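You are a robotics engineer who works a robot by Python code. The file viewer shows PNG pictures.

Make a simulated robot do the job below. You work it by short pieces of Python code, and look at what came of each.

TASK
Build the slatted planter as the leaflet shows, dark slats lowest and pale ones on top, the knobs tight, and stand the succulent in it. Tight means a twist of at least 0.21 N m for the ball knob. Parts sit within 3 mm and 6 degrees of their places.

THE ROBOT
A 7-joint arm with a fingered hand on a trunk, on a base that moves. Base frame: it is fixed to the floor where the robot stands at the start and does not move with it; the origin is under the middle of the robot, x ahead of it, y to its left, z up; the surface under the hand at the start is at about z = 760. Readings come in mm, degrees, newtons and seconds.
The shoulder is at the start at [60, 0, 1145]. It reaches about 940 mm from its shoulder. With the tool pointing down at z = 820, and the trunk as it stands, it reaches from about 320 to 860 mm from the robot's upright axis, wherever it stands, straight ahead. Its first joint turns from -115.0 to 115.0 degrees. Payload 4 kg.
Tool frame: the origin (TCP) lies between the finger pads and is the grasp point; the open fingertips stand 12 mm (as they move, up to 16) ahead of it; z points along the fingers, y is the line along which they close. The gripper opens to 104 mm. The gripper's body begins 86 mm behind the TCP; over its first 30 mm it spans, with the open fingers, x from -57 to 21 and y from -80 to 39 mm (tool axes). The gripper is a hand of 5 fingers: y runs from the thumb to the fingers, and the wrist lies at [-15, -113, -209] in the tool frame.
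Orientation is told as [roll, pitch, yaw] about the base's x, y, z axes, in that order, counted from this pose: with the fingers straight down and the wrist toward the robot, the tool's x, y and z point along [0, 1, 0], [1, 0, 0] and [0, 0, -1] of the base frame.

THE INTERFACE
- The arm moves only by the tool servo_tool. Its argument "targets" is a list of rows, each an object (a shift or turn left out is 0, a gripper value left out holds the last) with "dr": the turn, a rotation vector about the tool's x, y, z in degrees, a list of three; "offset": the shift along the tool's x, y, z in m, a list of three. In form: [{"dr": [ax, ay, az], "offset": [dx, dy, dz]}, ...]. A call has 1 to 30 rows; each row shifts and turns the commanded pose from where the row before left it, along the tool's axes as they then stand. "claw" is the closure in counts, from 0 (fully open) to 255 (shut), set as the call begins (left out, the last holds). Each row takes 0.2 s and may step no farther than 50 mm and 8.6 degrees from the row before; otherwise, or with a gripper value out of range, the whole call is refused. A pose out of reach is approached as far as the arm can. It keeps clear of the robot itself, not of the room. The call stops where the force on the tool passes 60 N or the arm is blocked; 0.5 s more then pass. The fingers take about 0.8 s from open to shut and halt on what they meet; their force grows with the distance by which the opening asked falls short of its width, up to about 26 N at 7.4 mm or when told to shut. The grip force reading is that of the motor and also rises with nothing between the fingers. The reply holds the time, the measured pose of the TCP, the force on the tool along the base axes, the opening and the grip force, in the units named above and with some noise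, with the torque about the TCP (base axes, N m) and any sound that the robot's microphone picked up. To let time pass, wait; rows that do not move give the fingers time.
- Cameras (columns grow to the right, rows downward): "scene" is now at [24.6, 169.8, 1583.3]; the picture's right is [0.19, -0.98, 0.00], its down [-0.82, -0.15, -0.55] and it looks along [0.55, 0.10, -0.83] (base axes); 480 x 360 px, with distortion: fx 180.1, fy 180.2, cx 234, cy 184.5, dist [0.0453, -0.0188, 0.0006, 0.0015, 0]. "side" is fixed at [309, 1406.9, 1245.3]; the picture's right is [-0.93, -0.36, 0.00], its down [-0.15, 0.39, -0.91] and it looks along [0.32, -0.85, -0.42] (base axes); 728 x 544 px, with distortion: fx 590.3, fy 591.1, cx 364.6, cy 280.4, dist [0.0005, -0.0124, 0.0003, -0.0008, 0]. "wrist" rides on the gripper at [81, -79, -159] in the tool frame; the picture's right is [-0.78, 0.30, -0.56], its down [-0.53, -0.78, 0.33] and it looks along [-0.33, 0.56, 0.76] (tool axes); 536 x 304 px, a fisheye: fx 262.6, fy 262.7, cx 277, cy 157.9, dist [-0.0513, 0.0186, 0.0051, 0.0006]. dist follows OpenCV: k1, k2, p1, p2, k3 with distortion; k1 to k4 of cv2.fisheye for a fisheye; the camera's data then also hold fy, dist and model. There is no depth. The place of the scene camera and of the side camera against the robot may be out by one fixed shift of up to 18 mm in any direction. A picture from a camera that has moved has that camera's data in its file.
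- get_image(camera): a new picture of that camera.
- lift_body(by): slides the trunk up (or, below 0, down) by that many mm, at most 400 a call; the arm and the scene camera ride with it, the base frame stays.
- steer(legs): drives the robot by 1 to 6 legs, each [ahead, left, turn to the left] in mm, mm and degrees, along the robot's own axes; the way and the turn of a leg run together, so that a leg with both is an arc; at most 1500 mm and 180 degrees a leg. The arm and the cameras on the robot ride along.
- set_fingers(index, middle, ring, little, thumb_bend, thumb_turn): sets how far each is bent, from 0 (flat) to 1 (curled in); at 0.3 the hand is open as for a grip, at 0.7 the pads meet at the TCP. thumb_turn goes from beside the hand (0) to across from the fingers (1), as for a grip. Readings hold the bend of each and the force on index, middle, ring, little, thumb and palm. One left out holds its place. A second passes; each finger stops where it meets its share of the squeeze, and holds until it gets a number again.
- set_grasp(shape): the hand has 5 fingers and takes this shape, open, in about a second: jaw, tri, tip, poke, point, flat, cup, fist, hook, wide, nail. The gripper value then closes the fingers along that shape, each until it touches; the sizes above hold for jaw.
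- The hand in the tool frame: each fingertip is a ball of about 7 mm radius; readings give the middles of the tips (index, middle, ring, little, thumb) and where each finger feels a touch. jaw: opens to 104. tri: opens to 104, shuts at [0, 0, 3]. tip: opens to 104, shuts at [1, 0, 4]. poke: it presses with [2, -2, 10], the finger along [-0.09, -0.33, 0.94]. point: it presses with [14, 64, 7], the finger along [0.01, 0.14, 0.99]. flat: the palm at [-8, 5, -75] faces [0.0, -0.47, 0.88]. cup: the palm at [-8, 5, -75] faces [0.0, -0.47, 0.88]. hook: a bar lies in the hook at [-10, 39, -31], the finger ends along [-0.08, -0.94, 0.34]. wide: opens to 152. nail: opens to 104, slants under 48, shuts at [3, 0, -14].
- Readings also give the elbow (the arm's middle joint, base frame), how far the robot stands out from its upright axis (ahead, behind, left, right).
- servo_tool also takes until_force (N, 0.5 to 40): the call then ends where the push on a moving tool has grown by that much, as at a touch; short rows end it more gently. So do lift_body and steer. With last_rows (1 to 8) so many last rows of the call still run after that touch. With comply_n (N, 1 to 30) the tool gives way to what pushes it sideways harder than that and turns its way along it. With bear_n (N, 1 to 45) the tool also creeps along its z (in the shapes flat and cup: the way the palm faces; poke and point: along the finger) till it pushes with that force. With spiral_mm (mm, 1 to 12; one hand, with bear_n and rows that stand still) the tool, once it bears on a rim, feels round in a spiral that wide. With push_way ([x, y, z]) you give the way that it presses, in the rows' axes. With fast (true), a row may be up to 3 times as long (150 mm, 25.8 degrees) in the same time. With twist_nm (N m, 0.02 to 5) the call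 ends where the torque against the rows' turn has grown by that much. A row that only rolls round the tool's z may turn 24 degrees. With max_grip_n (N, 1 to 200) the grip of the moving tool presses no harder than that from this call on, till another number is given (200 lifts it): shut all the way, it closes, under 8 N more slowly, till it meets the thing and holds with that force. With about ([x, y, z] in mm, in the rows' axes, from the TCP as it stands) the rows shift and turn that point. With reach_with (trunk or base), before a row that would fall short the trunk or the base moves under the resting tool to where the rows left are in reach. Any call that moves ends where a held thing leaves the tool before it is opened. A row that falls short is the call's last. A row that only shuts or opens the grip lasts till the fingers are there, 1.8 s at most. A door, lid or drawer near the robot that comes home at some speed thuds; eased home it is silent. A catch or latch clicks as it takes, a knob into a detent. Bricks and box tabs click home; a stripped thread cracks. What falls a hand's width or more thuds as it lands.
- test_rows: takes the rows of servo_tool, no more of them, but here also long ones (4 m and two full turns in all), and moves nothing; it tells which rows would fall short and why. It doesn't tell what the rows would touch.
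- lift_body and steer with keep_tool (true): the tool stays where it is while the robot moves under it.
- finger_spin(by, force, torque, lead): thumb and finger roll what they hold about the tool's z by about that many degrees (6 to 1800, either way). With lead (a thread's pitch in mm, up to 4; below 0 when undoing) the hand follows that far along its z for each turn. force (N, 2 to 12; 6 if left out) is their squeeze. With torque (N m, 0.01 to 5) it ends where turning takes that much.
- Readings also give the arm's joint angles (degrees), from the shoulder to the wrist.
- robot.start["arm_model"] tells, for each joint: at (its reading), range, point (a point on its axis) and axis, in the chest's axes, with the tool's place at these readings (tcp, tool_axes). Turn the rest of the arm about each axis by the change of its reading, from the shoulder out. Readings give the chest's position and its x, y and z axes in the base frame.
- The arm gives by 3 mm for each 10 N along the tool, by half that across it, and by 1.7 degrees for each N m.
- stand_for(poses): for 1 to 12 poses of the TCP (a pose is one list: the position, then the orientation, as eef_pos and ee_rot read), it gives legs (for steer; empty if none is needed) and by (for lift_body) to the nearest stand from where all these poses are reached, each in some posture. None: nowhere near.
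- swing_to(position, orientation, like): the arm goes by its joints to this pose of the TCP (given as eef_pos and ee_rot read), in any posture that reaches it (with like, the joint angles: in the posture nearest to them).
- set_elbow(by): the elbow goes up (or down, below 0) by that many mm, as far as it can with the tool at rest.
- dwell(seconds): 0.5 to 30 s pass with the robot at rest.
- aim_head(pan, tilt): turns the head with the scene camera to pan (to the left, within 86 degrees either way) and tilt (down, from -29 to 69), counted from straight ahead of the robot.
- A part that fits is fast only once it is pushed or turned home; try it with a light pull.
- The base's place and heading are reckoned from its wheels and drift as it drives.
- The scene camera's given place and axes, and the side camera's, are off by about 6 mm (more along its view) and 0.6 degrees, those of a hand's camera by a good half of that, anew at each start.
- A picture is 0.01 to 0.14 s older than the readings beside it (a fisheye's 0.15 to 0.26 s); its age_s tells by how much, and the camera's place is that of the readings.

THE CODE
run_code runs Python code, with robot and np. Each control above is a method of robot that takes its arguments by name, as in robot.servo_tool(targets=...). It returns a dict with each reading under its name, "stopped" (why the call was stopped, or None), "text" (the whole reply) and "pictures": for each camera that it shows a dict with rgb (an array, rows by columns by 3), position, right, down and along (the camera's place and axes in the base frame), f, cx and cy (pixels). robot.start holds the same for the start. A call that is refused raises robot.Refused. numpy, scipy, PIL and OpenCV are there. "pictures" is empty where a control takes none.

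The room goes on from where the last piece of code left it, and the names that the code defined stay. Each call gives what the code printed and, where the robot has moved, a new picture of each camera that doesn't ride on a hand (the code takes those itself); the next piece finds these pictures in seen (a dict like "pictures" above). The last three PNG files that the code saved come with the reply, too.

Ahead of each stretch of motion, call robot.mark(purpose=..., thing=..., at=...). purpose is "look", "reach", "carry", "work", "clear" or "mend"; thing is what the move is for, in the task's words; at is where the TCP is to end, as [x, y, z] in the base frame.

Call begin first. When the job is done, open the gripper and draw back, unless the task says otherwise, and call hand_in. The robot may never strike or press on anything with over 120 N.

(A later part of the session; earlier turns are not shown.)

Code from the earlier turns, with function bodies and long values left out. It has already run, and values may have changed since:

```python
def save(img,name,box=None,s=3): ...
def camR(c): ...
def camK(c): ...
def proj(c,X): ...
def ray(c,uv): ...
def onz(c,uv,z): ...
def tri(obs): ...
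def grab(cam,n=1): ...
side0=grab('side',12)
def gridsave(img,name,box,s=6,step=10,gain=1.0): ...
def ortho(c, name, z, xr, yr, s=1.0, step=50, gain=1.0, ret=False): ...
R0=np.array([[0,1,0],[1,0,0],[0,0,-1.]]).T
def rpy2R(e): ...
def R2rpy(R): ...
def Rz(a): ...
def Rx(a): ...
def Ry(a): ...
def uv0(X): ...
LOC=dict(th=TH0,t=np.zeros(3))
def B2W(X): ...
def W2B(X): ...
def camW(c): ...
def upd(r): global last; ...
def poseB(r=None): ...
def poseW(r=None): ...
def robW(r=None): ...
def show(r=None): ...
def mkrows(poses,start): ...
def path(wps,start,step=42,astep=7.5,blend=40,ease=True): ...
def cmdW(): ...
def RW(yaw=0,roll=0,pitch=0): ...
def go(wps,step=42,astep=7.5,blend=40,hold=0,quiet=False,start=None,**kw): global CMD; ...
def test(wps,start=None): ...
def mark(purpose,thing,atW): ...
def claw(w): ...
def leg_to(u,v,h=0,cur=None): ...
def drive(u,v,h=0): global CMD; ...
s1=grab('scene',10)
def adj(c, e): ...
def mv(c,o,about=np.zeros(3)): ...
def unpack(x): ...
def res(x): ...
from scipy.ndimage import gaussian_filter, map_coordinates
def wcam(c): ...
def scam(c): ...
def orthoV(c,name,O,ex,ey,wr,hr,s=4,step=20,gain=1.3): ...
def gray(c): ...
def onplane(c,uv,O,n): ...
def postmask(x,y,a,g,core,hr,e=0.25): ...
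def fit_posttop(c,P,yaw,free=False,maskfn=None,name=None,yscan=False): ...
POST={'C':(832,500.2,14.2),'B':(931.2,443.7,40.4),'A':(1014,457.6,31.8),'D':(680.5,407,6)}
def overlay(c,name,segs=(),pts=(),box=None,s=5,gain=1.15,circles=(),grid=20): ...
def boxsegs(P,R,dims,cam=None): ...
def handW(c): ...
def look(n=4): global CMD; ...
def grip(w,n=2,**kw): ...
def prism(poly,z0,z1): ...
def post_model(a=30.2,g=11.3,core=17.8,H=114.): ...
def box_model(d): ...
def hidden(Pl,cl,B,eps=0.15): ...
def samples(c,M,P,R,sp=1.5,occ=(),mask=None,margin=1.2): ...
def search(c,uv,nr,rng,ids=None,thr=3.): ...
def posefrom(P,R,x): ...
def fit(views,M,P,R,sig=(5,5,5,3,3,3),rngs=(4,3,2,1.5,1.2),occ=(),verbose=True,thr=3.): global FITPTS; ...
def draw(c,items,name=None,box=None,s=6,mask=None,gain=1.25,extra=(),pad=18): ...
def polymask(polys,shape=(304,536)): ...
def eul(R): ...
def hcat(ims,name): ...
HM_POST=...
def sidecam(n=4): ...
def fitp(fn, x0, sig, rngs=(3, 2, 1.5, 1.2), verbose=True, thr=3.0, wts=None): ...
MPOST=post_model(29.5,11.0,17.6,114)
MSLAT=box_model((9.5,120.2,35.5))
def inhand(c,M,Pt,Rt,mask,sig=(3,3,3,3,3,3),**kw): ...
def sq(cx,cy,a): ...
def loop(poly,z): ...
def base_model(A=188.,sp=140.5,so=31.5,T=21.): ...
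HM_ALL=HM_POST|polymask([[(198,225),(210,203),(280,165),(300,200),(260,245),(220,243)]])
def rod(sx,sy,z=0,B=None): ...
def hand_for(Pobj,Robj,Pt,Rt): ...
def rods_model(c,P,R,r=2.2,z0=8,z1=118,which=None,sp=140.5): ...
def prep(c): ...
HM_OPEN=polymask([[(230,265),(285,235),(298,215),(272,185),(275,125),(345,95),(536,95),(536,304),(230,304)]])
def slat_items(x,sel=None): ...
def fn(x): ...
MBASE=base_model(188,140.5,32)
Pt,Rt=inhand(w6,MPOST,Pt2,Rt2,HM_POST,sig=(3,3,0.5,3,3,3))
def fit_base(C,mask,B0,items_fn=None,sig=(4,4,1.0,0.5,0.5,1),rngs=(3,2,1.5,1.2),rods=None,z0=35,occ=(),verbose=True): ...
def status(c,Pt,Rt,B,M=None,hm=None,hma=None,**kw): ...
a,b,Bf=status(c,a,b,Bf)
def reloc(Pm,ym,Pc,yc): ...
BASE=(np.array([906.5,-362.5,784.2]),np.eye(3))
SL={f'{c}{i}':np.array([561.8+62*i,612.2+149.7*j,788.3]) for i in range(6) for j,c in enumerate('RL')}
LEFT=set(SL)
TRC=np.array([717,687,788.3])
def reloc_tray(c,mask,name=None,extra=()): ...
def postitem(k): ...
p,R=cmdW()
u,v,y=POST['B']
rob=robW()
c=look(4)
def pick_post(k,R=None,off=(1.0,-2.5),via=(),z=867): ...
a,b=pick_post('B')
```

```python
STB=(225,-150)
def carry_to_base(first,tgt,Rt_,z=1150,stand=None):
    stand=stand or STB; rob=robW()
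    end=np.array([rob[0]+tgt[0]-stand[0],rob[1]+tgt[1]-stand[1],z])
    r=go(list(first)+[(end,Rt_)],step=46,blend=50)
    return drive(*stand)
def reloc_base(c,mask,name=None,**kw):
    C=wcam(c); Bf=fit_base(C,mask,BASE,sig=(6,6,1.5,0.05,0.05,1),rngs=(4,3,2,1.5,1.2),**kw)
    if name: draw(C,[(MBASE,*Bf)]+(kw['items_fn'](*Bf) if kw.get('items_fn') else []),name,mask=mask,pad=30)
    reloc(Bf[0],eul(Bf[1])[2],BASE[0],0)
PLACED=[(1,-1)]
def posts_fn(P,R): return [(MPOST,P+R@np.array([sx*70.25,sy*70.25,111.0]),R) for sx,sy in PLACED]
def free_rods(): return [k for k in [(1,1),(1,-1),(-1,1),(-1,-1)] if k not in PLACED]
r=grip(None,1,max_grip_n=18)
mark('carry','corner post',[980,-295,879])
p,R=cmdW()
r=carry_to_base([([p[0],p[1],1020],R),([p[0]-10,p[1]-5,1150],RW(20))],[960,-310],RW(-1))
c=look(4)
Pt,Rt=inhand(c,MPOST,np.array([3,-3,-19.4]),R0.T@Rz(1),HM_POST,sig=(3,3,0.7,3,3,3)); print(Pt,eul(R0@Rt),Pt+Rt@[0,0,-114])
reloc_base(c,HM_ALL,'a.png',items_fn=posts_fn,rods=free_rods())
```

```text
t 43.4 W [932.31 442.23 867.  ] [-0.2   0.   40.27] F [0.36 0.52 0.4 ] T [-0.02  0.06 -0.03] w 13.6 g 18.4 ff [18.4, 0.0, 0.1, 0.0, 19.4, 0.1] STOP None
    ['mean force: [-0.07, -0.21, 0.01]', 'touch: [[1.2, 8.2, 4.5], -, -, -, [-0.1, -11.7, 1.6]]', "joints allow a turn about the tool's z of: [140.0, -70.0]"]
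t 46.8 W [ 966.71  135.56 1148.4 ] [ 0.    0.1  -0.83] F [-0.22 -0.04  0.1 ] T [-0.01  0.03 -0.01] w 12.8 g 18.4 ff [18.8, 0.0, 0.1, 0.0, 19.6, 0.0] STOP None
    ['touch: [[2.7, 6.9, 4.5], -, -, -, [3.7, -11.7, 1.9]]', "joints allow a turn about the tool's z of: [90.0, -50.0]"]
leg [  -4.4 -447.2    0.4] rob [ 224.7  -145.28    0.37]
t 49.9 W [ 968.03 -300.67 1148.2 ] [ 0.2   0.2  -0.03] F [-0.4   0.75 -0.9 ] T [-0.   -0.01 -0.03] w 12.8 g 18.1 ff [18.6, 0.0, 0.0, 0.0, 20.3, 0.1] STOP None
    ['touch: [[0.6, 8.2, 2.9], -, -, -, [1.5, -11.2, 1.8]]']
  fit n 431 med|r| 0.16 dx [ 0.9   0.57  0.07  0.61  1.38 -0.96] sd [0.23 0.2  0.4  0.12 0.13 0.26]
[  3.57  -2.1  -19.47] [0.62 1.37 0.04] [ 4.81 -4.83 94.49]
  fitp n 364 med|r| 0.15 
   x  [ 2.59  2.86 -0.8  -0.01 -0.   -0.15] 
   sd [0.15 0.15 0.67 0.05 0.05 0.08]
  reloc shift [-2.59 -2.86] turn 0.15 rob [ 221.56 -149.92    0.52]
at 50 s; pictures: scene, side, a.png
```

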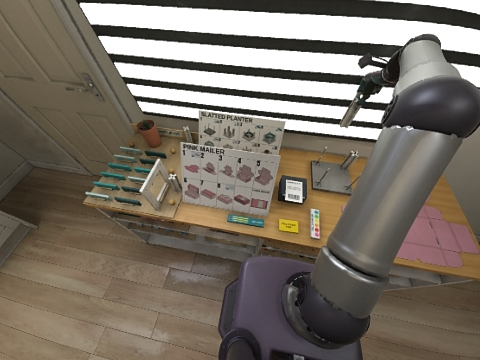

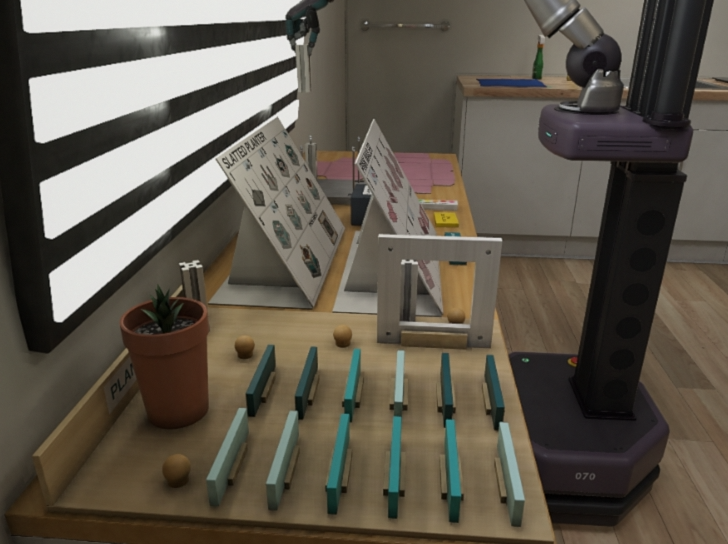

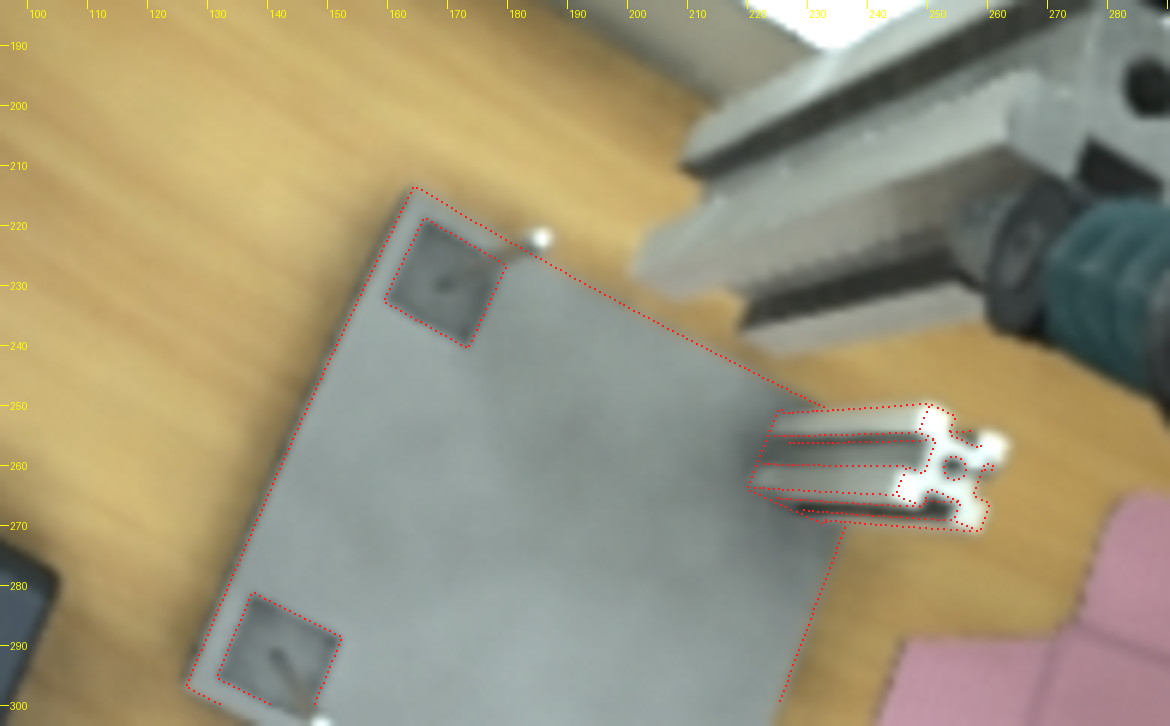

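```python
def measure_post(Pt,Rt,B0=None,name='a.png',hm=None):
    c=look(5); C=wcam(c); p,R=handW(c)
    a,b=inhand(c,MPOST,Pt,Rt,HM_POST,sig=(3,3,0.7,3,3,3),verbose=False)
    Bf=fit_base(C,HM_ALL,B0 or BASE,items_fn=posts_fn,rods=free_rods(),sig=(4,4,1,0.25,0.25,1))
    top=Bf[1].T@(p+R@a-Bf[0]); bot=Bf[1].T@(p+R@(a+b@[0,0,-114])-Bf[0])
    print('inhand',a,eul(R0@b),'| base',Bf[0],eul(Bf[1]),'\n top',top,'bottom',bot,'post rot',eul(Bf[1].T@R@b))
    if name: draw(C,[(MBASE,*Bf),(MPOST,p+R@a,R@b)]+posts_fn(*Bf)+([(rods_model(C,*Bf,2.5,z0=10,z1=130,which=free_rods()),*Bf)] if free_rods() else []),name,pad=20)
    return a,b,Bf
k=(1,1)
t1=hand_for(rod(*k,132+8+114),BASE[1],Pt,Rt)
r=go([(t1[0]+[0,0,40],t1[1]),t1],step=32,hold=2)
Pt,Rt,Bf=measure_post(Pt,Rt)
```

```text
t 52.1 W [ 978.45 -297.7  1017.5 ] [-0.7  -1.2   0.12] F [ 1.02 -0.09 -0.1 ] T [-0.01  0.01 -0.01] w 12.7 g 17.9 ff [18.9, 0.0, 0.0, 0.0, 20.4, 0.0] STOP None
    ['mean force: [-0.11, -0.17, -0.51]', 'touch: [[1.4, 7.8, 3.3], -, -, -, [1.2, -11.4, 1.7]]', "joints allow a turn about the tool's z of: [100.0, -60.0]"]
  fitp n 268 med|r| 0.09 
   x  [-1.49 -0.56  0.47 -0.01 -0.07 -0.11] 
   sd [0.16 0.16 0.71 0.19 0.18 0.08]
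inhand [  2.9   -2.42 -19.48] [-0.62  0.72 -2.06] | base [ 905.01 -363.06  784.67] [-0.01 -0.07 -0.11] 
 top [ 70.21  68.59 252.14] bottom [ 71.29  65.75 138.18] post rot [-1.41 -0.59 -1.94]
at 52 s; pictures: scene, side, a.png
```

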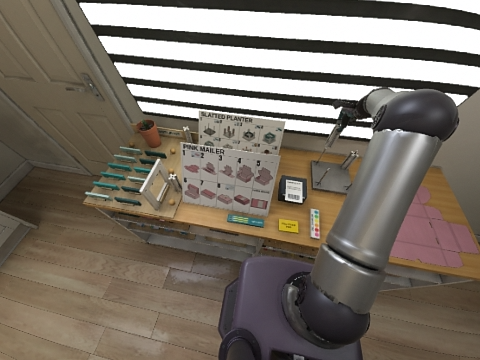

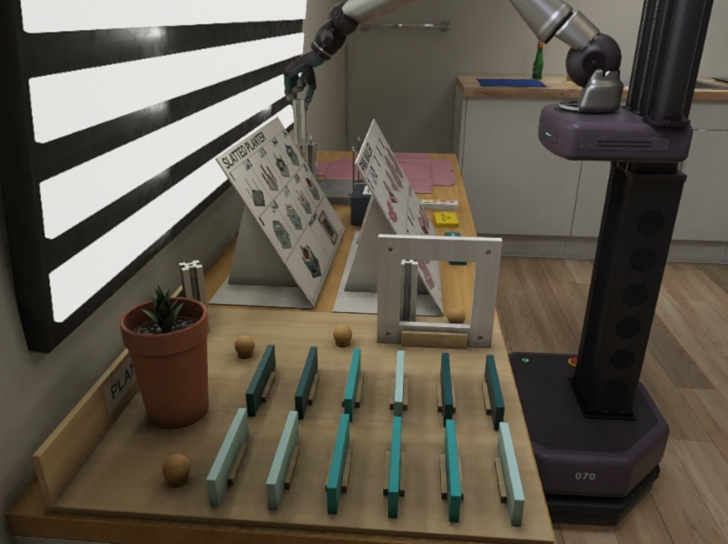

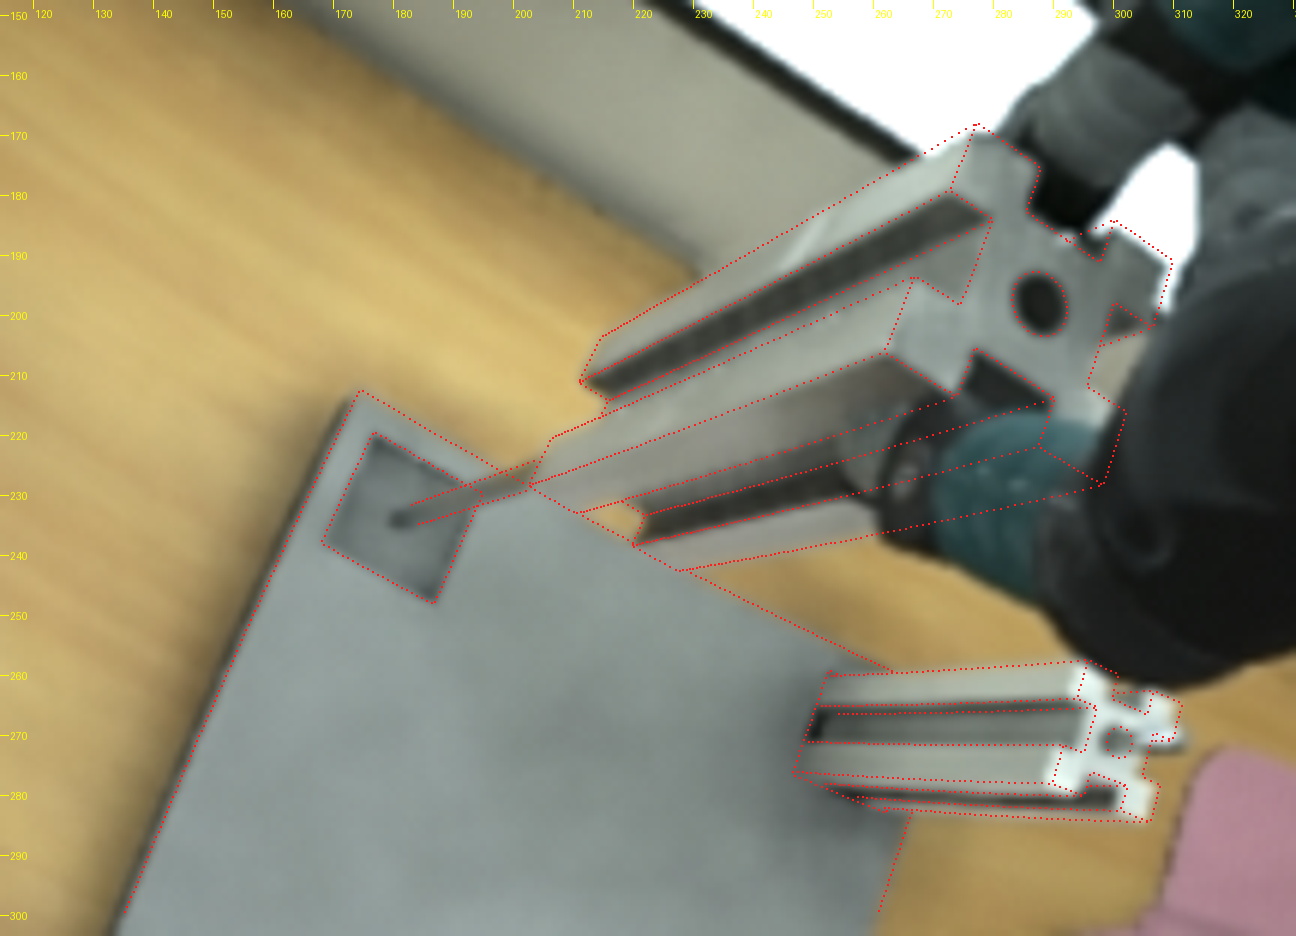

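```python
t1=hand_for(rod(*k,132+4+114,Bf),Bf[1],Pt,Rt)
r=go([t1],step=3,astep=1,hold=2)
Pt,Rt,Bf=measure_post(Pt,Rt,Bf)
```

```text
t 53.4 W [ 978.21 -294.29 1015.5 ] [ 0.6  -0.9   2.02] F [ 0.17 -0.47 -0.3 ] T [ 0.01 -0.02  0.02] w 12.7 g 18.4 ff [19.0, 0.0, 0.0, 0.0, 20.5, 0.0] STOP None
    ['mean force: [-0.26, 0.11, -0.58]', 'touch: [[1.3, 8.5, 2.6], -, -, -, [0.4, -12.0, 1.3]]', "joints allow a turn about the tool's z of: [100.0, -50.0]"]
  fitp n 254 med|r| 0.1 
   x  [ 1.18  1.07 -0.11  0.03  0.05  0.24] 
   sd [0.16 0.15 0.72 0.2  0.2  0.09]
inhand [  2.25  -2.37 -19.46] [-1.22  0.83  1.63] | base [ 906.19 -361.98  784.56] [ 0.03 -0.02  0.13] 
 top [ 70.73  69.71 250.54] bottom [ 70.86  68.62 136.55] post rot [-0.55 -0.03  3.45]
at 53 s; pictures: scene, side, a.png
```

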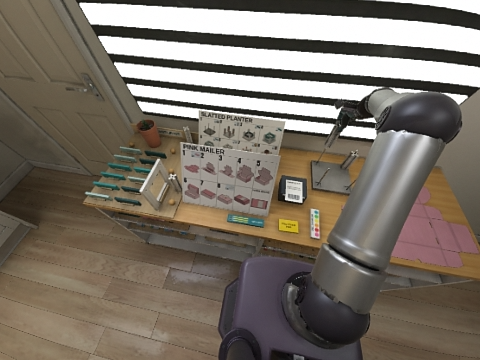

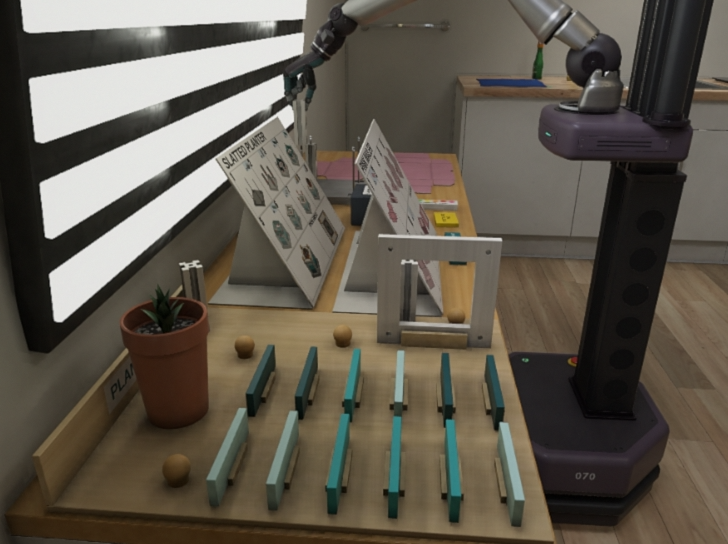

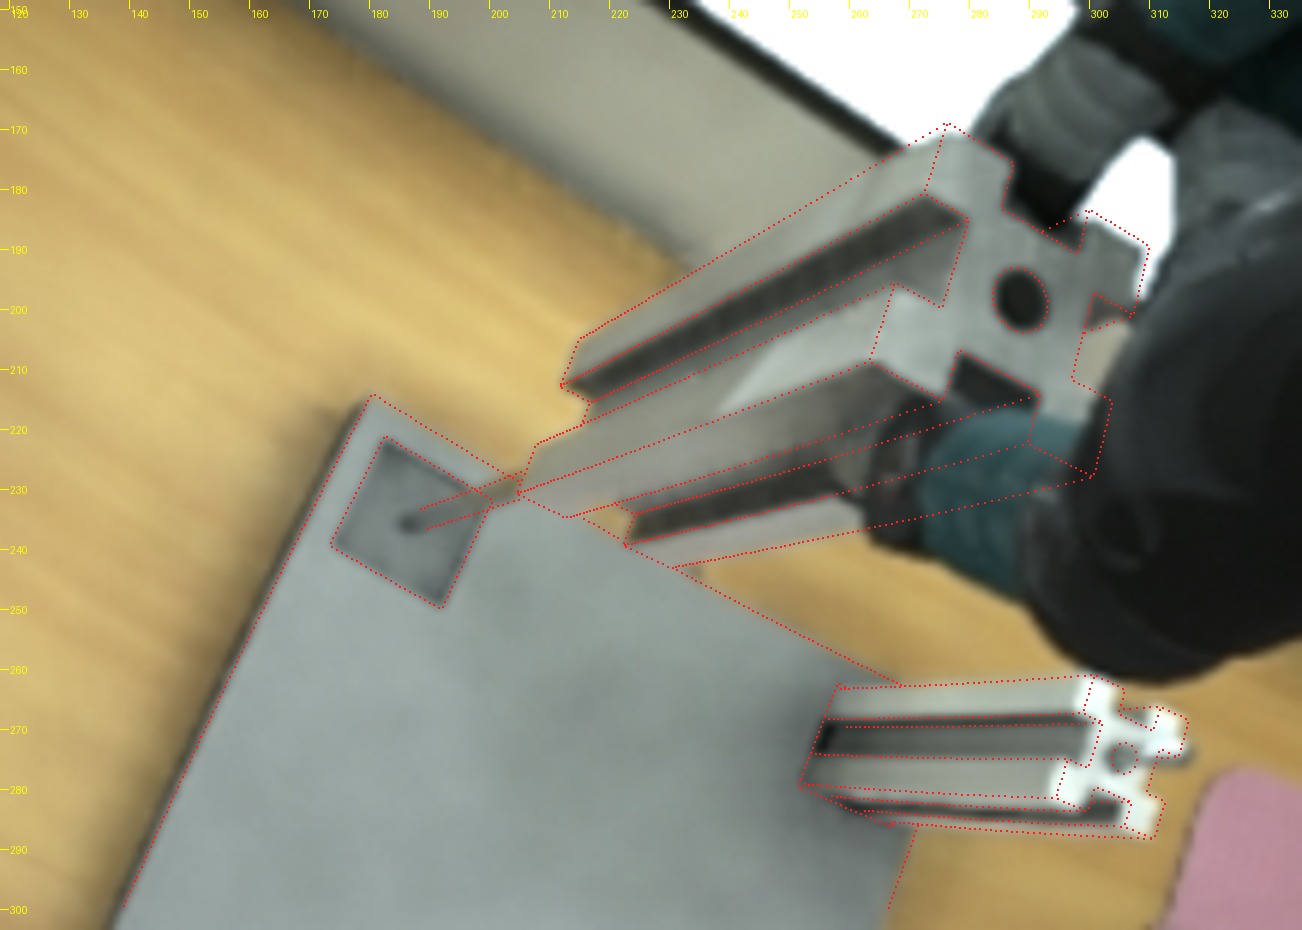

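```python
r=grip(None,2,max_grip_n=10)
print(r['fingertips'])
Pt,Rt,Bf=measure_post(Pt,Rt,Bf)
```

```text
t 54.4 W [ 978.31 -294.32 1015.6 ] [ 0.6  -0.9   2.02] F [-0.92  0.07 -0.1 ] T [0.   0.   0.02] w 13.7 g 10.8 ff [13.0, 0.1, 0.0, 0.1, 13.3, 0.0] STOP None
    ['mean force: [-0.06, 0.29, -0.15]', 'touch: [[0.1, 7.2, 3.3], -, -, -, [-0.5, -14.6, 3.2]]', "joints allow a turn about the tool's z of: [100.0, -50.0]"]
[[1.5, 10.4, 2.3], [-7.8, -2.4, -59.0], [-25.2, -3.9, -65.1], [-36.6, -6.3, -71.0], [-0.2, -18.3, 3.0]]
  fitp n 242 med|r| 0.09 
   x  [-0.13  0.65  0.35 -0.01 -0.03 -0.16] 
   sd [0.16 0.15 0.72 0.19 0.2  0.09]
inhand [  2.16  -4.77 -19.56] [-1.3  -1.52  3.99] | base [ 906.07 -361.33  784.91] [ 0.02 -0.05 -0.04] 
 top [ 68.4   69.05 250.38] bottom [ 73.28  68.2  136.49] post rot [-0.68 -2.4   5.98]
at 54 s; pictures: scene, side, a.png
```

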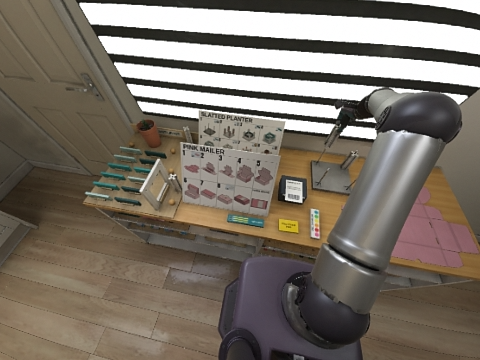

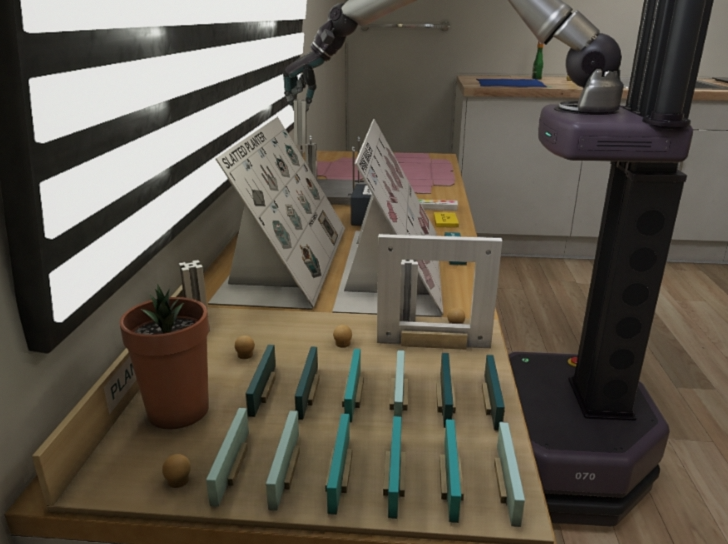

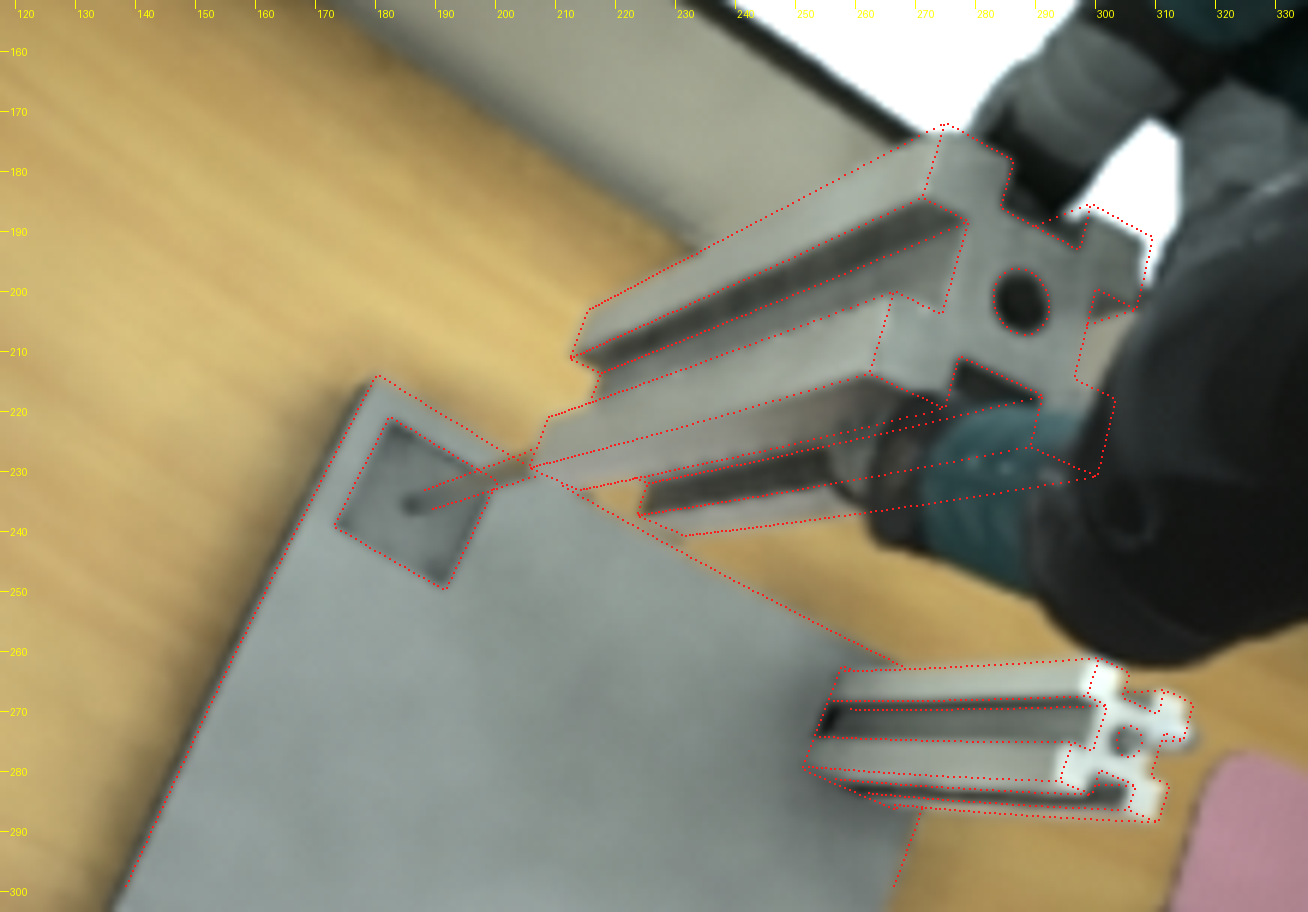

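```python
t1=hand_for(rod(*k,132+3+114,Bf),Bf[1],Pt,Rt)
r=go([t1],step=3,astep=1.5,hold=2)
print(r['fingertips'])
Pt,Rt,Bf=measure_post(Pt,Rt,Bf)
```

```text
t 56.1 W [ 979.92 -293.13 1013.7 ] [ 1.2   1.6  -4.18] F [-0.97  0.6  -0.8 ] T [ 0.01  0.01 -0.02] w 15.1 g 10.4 ff [12.4, 0.0, 0.1, 0.0, 13.0, 0.0] STOP None
    ['mean force: [0.11, 0.08, -0.88]', 'touch: [[1.2, 6.9, 2.8], -, -, -, [0.8, -13.9, 2.7]]', "joints allow a turn about the tool's z of: [90.0, -60.0]"]
[[1.5, 10.4, 2.3], [-7.8, -2.4, -59.0], [-25.2, -3.9, -65.1], [-36.6, -6.3, -71.0], [-0.2, -18.3, 3.0]]
  fitp n 145 med|r| 0.07 
   x  [ 0.42 -1.09  0.11  0.02 -0.02 -0.06] 
   sd [0.25 0.19 0.77 0.23 0.25 0.13]
inhand [  2.53  -4.45 -19.67] [-1.04 -1.55  2.35] | base [ 906.48 -362.42  785.02] [ 0.03 -0.07 -0.1 ] 
 top [ 70.82  71.92 248.65] bottom [ 70.42  72.12 134.65] post rot [ 0.09  0.2  -1.66]
at 56 s; pictures: scene, side, a.png
```

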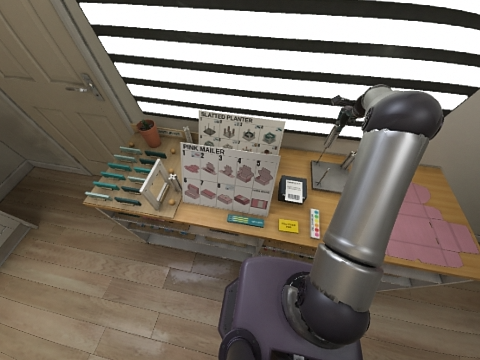

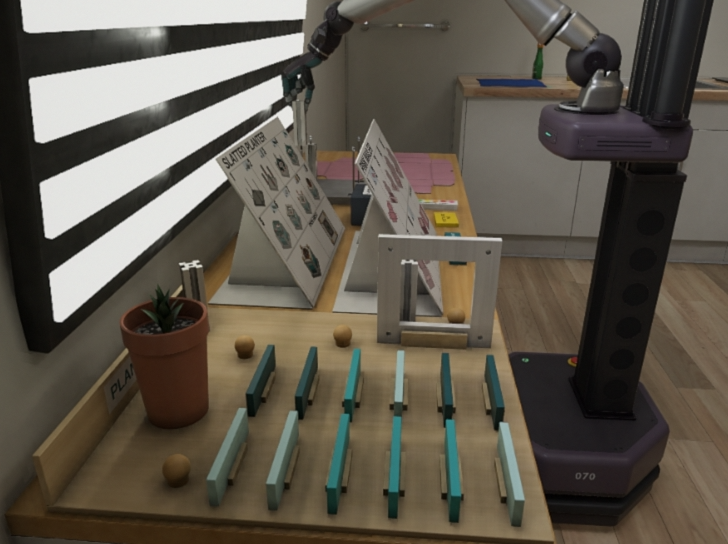

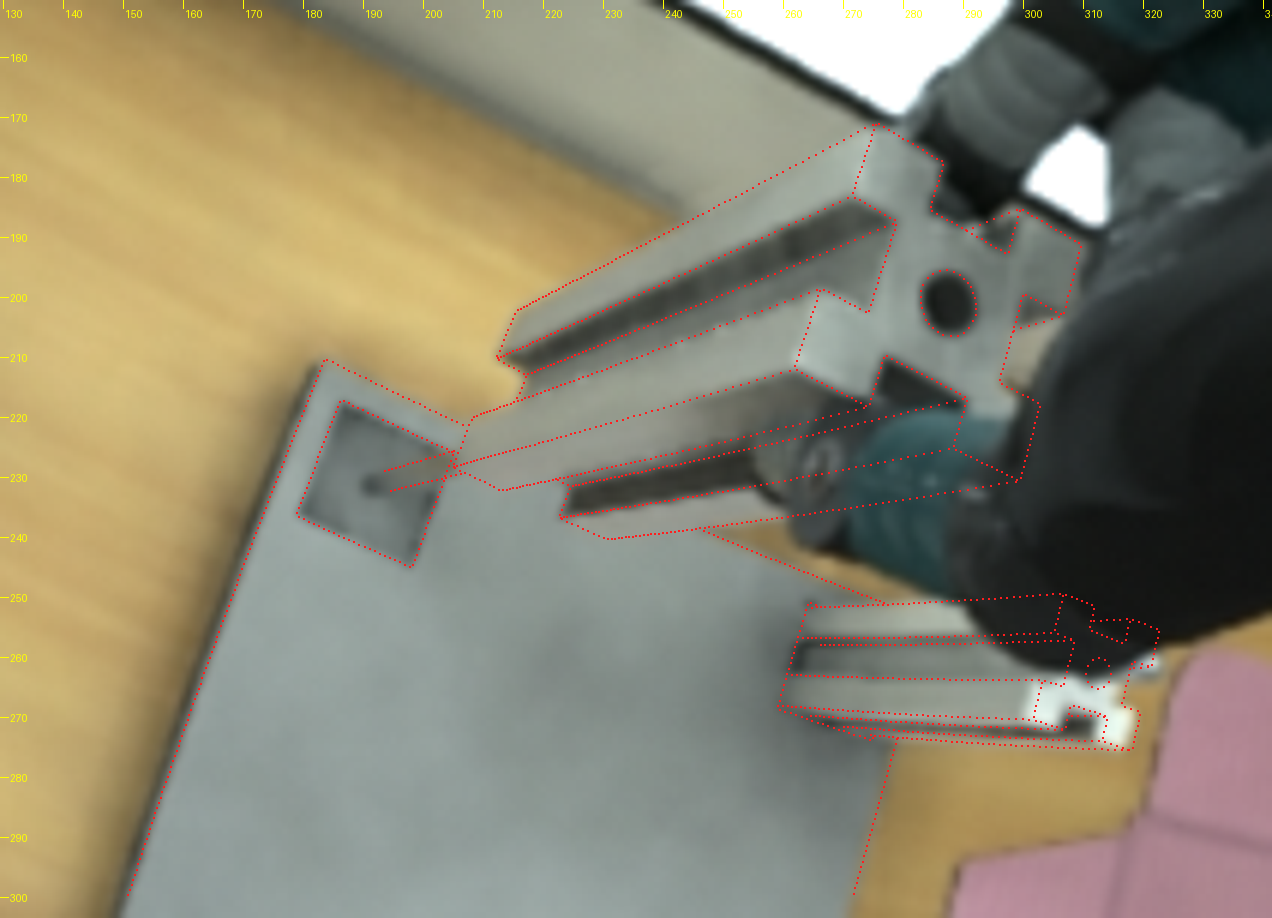

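```python
p,R=cmdW()
r=go([(p+[-0.15,-1.7,0],R)],quiet=True)
r=go([(p+[-0.15,-1.7,-22],R)],step=5,until_force=3,hold=1)
Pt,Rt,Bf=measure_post(Pt,Rt,Bf)
```

```text
t 58.7 W [ 979.15 -295.72  992.4 ] [ 1.1   1.8  -4.18] F [ 0.59 -0.49 -0.6 ] T [-0.02  0.02  0.01] w 15.1 g 10.0 ff [12.5, 0.0, 0.0, 0.0, 13.1, 0.0] STOP None
    ['touch: [[0.3, 7.2, 3.0], -, -, -, [0.9, -14.0, 3.5]]', "joints allow a turn about the tool's z of: [90.0, -60.0]"]
  fitp n 122 med|r| 0.06 
   x  [-2.92  0.82 -0.4   0.03  0.02  0.02] 
   sd [0.29 0.19 0.9  0.24 0.25 0.14]
inhand [  2.37  -4.39 -19.55] [-0.77 -1.49  1.97] | base [ 903.57 -361.61  784.62] [ 0.06 -0.05 -0.08] 
 top [ 70.65  68.36 225.56] bottom [ 69.93  69.34 111.57] post rot [ 0.48  0.38 -2.17]
at 59 s; pictures: scene, side, a.png
```

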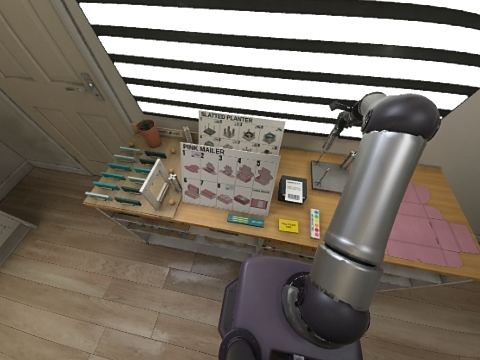

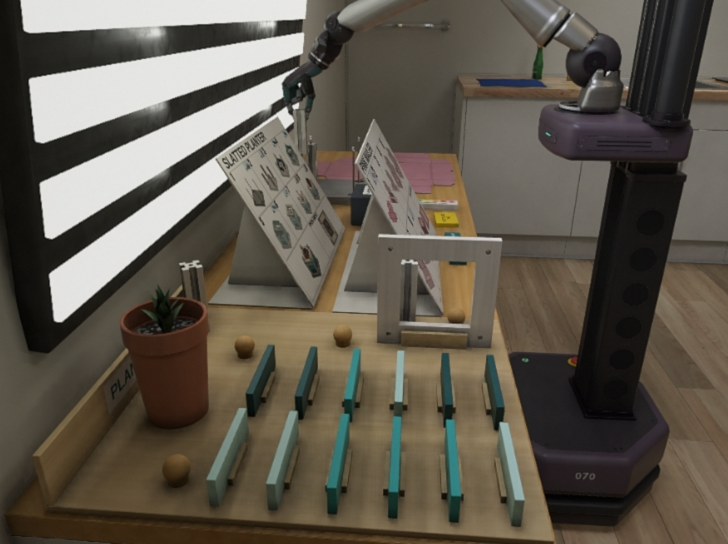

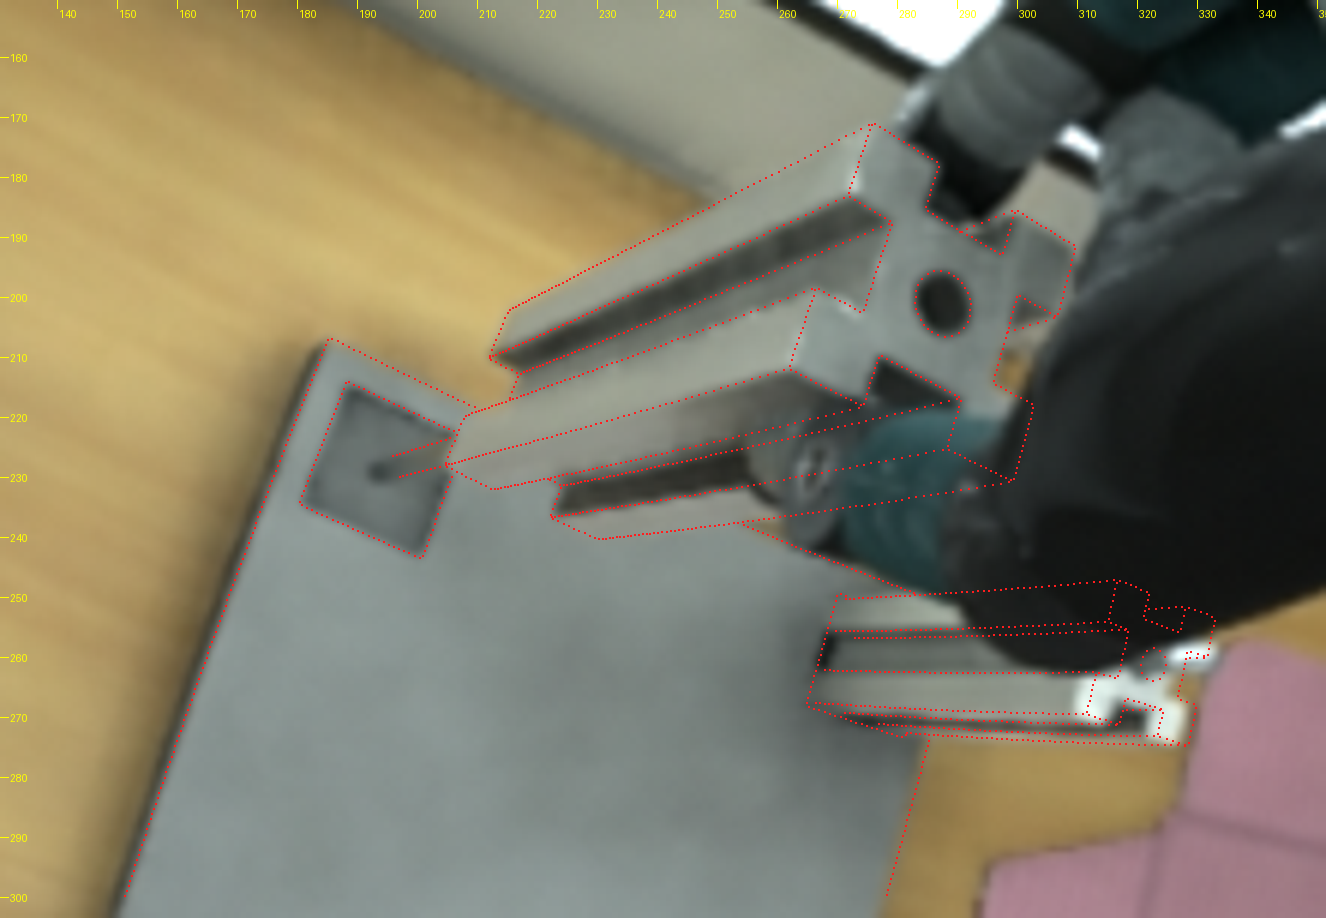

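```python
def seat_post(k,Pt,Rt,Bf):
    ta=hand_for(rod(*k,60+114,Bf),Bf[1],Pt,Rt); tb=hand_for(rod(*k,-10+114,Bf),Bf[1],Pt,Rt)
    r=go([ta,tb],step=6,until_force=5,blend=5)
    return measure_post(Pt,Rt,Bf)
Pt,Rt,Bf=seat_post(k,Pt,Rt,Bf)
```

```text
t 64.4 W [ 979.64 -294.4   874.7 ] [ 0.8   1.   -1.78] F [-1.39  0.94  1.5 ] T [0.04 0.01 0.05] w 15.1 g 9.9 ff [11.8, 0.1, 0.0, 0.0, 13.7, 0.0] STOP stopped in row 22: the force on the tool changed by as much as was asked; the commanded pose now lies on the row's line, as far along as the tool got
    ['touch: [[0.8, 6.5, 3.1], -, -, -, [0.9, -13.8, 3.4]]', "joints allow a turn about the tool's z of: [90.0, -60.0]", "stopped in row 22: the force on the tool changed by as much as was asked; the commanded pose now lies on the row's line, as far along as the tool got"]
  fitp n 78 med|r| 0.07 
   x  [ 2.82 -0.49  0.07  0.01 -0.    0.19] 
   sd [0.61 0.25 0.99 0.25 0.25 0.15]
inhand [  2.61  -4.56 -19.62] [-0.95 -1.06  2.3 ] | base [ 906.39 -362.09  784.69] [ 0.07 -0.05  0.11] 
 top [ 70.5   70.94 110.07] bottom [70.44 70.69 -3.93] post rot [-0.13  0.03  0.39]
at 64 s; pictures: scene, side, a.png
```

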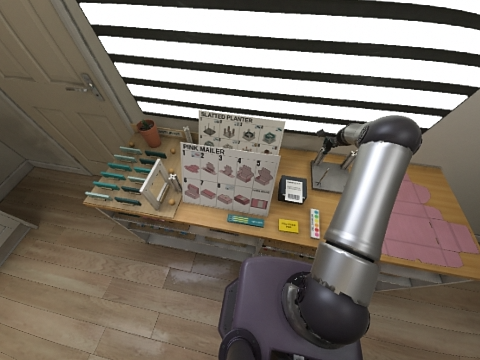

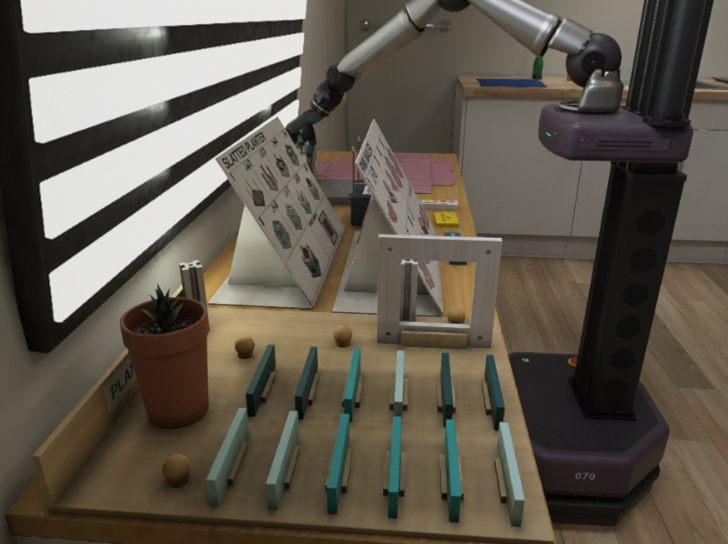

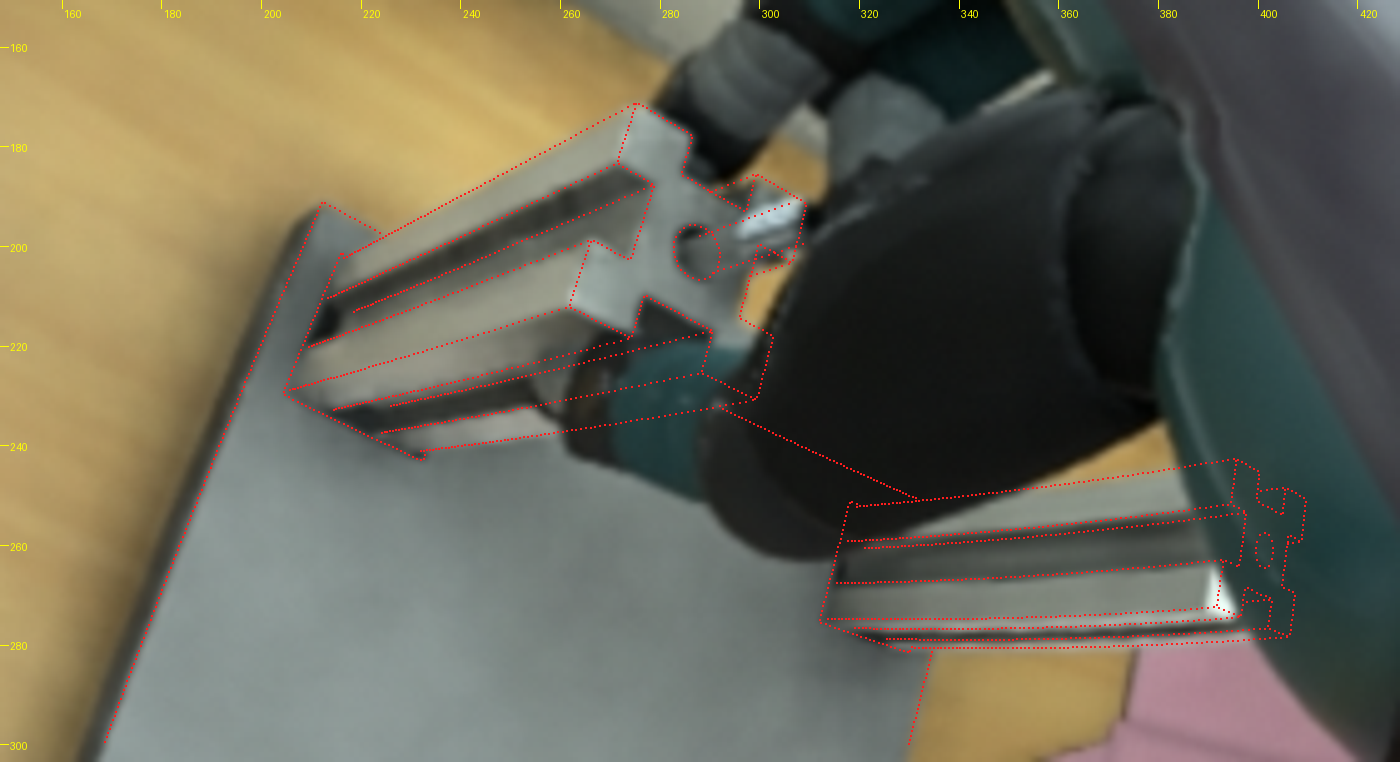

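```python
HM_POST=polymask([[(275,168),(298,136),(345,96),(362,96),(422,132),(487,198),(536,182),(536,304),(412,304),(382,252),(380,238),(330,261),(310,267),(290,258),(284,251),(258,243),(251,222),(275,214),(296,216),(305,200),(300,186),(286,184)]])
HM_ALL=HM_POST|polymask([[(199,227),(210,201),(277,166),(312,188),(300,220),(260,238),(226,244)]])
STT=(225,300)
def to_tray(first,tgt,Rt_,z=1090,stand=None,**kw):
    stand=stand or STT; rob=robW()
    end=np.array([rob[0]+tgt[0]-stand[0],rob[1]+tgt[1]-stand[1],z])
    r=go(list(first)+[(end,Rt_)],step=46,blend=60,**kw)
    return drive(*stand)
PLACED.append(k)
mark('clear','corner post',[979,-295,1080])
r=grip(48,2)
p,R=cmdW(); u,v,y=POST['A']
mark('reach','corner post',[u,v,867])
r=to_tray([(p+[0,0,70],R),(p+[0,20,200],RW(10))],[u-25,v],RW(y))
c=look(4); reloc_tray(c,HM_OPEN,'b.png',[postitem('A')])
```

```text
t 66.0 W [ 979.71 -294.53  874.7 ] [ 0.8   0.9  -1.88] F [ 0.34 -0.62  0.2 ] T [ 0.03 -0.02 -0.02] w 48.8 g 0.1 ff [0.1, 0.0, 0.1, 0.0, 0.0, 0.0] STOP None
    ['mean force: [0.08, -0.05, 0.43]', "joints allow a turn about the tool's z of: [90.0, -60.0]"]
t 68.9 W [ 985.35    8.35 1089.2 ] [-0.2   0.4  31.52] F [-0.25 -0.13 -0.9 ] T [ 0.04  0.01 -0.02] w 48.7 g 0.2 ff [0.0, 0.0, 0.0, 0.1, 0.1, 0.0] STOP None
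    ["joints allow a turn about the tool's z of: [90.0, -40.0]"]
leg [  5.5 450.1  -0.5] rob [225.7  126.9    0.22]
t 75.5 W [ 988.58  286.28 1088.8 ] [-0.4  -0.7  30.52] F [-2.5   0.01  0.  ] T [-0.04 -0.16 -0.07] w 48.7 g 0.1 ff [0.0, 0.0, 0.0, 2.0, 0.1, 0.0] STOP stopped in leg 1: the robot was blocked (the scanner: something stands in an arm's way); the commanded pose is now the measured one
    ['touch: [-, -, -, [-51.9, 25.1, -81.9], -]', 'stops so far: 1', "stopped in leg 1: the robot was blocked (the scanner: something stands in an arm's way); the commanded pose is now the measured one"]
  fitp n 531 med|r| 0.2 
   x  [-5.05 -0.39  0.36  1.56] 
   sd [0.1  0.22 0.05 0.46]
  reloc shift [5.05 0.39] turn -0.36 rob [227.21 130.39  -0.14]
at 76 s; pictures: scene, side, b.png
```

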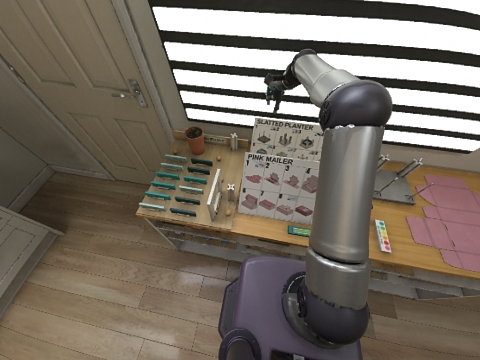

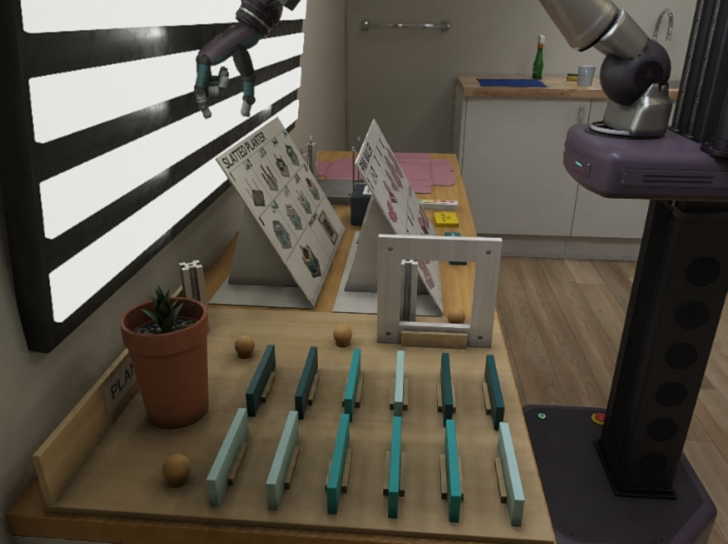

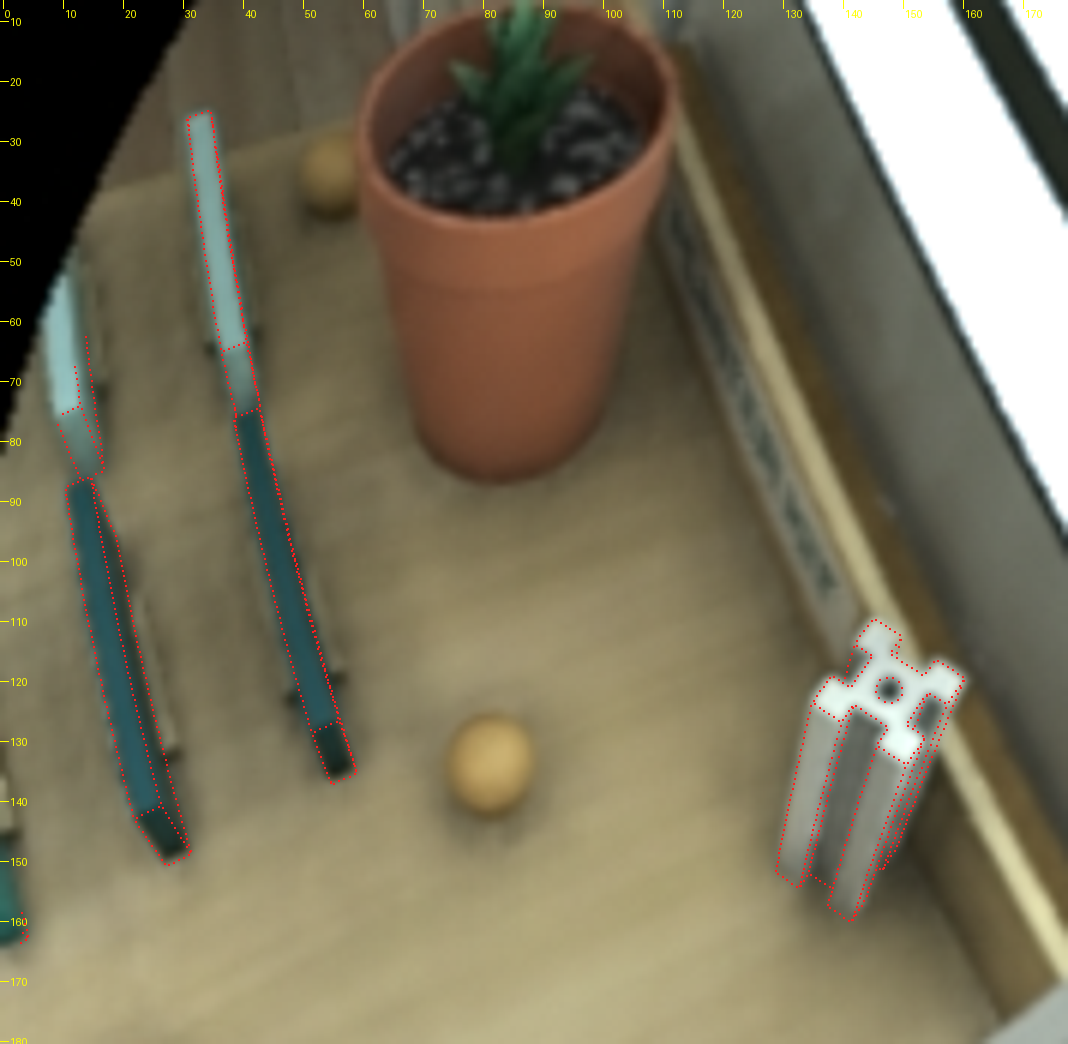

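```python
gridsave(s1['rgb'],'a.png',(205,0,300,140),8,10,1.0)
gridsave(side0['rgb'],'b.png',(0,0,130,370),3,20,1.6)
dn=sidecam(6); sn=grab('scene',4)
df=np.abs(gaussian_filter(gray(dn)/gray(dn).mean(),1)-gaussian_filter(gray(side0)/gray(side0).mean(),1))
save(np.clip(df*500,0,255),'c.png',None,1.5)
```

```text
at 76 s; pictures: a.png, b.png, c.png
```

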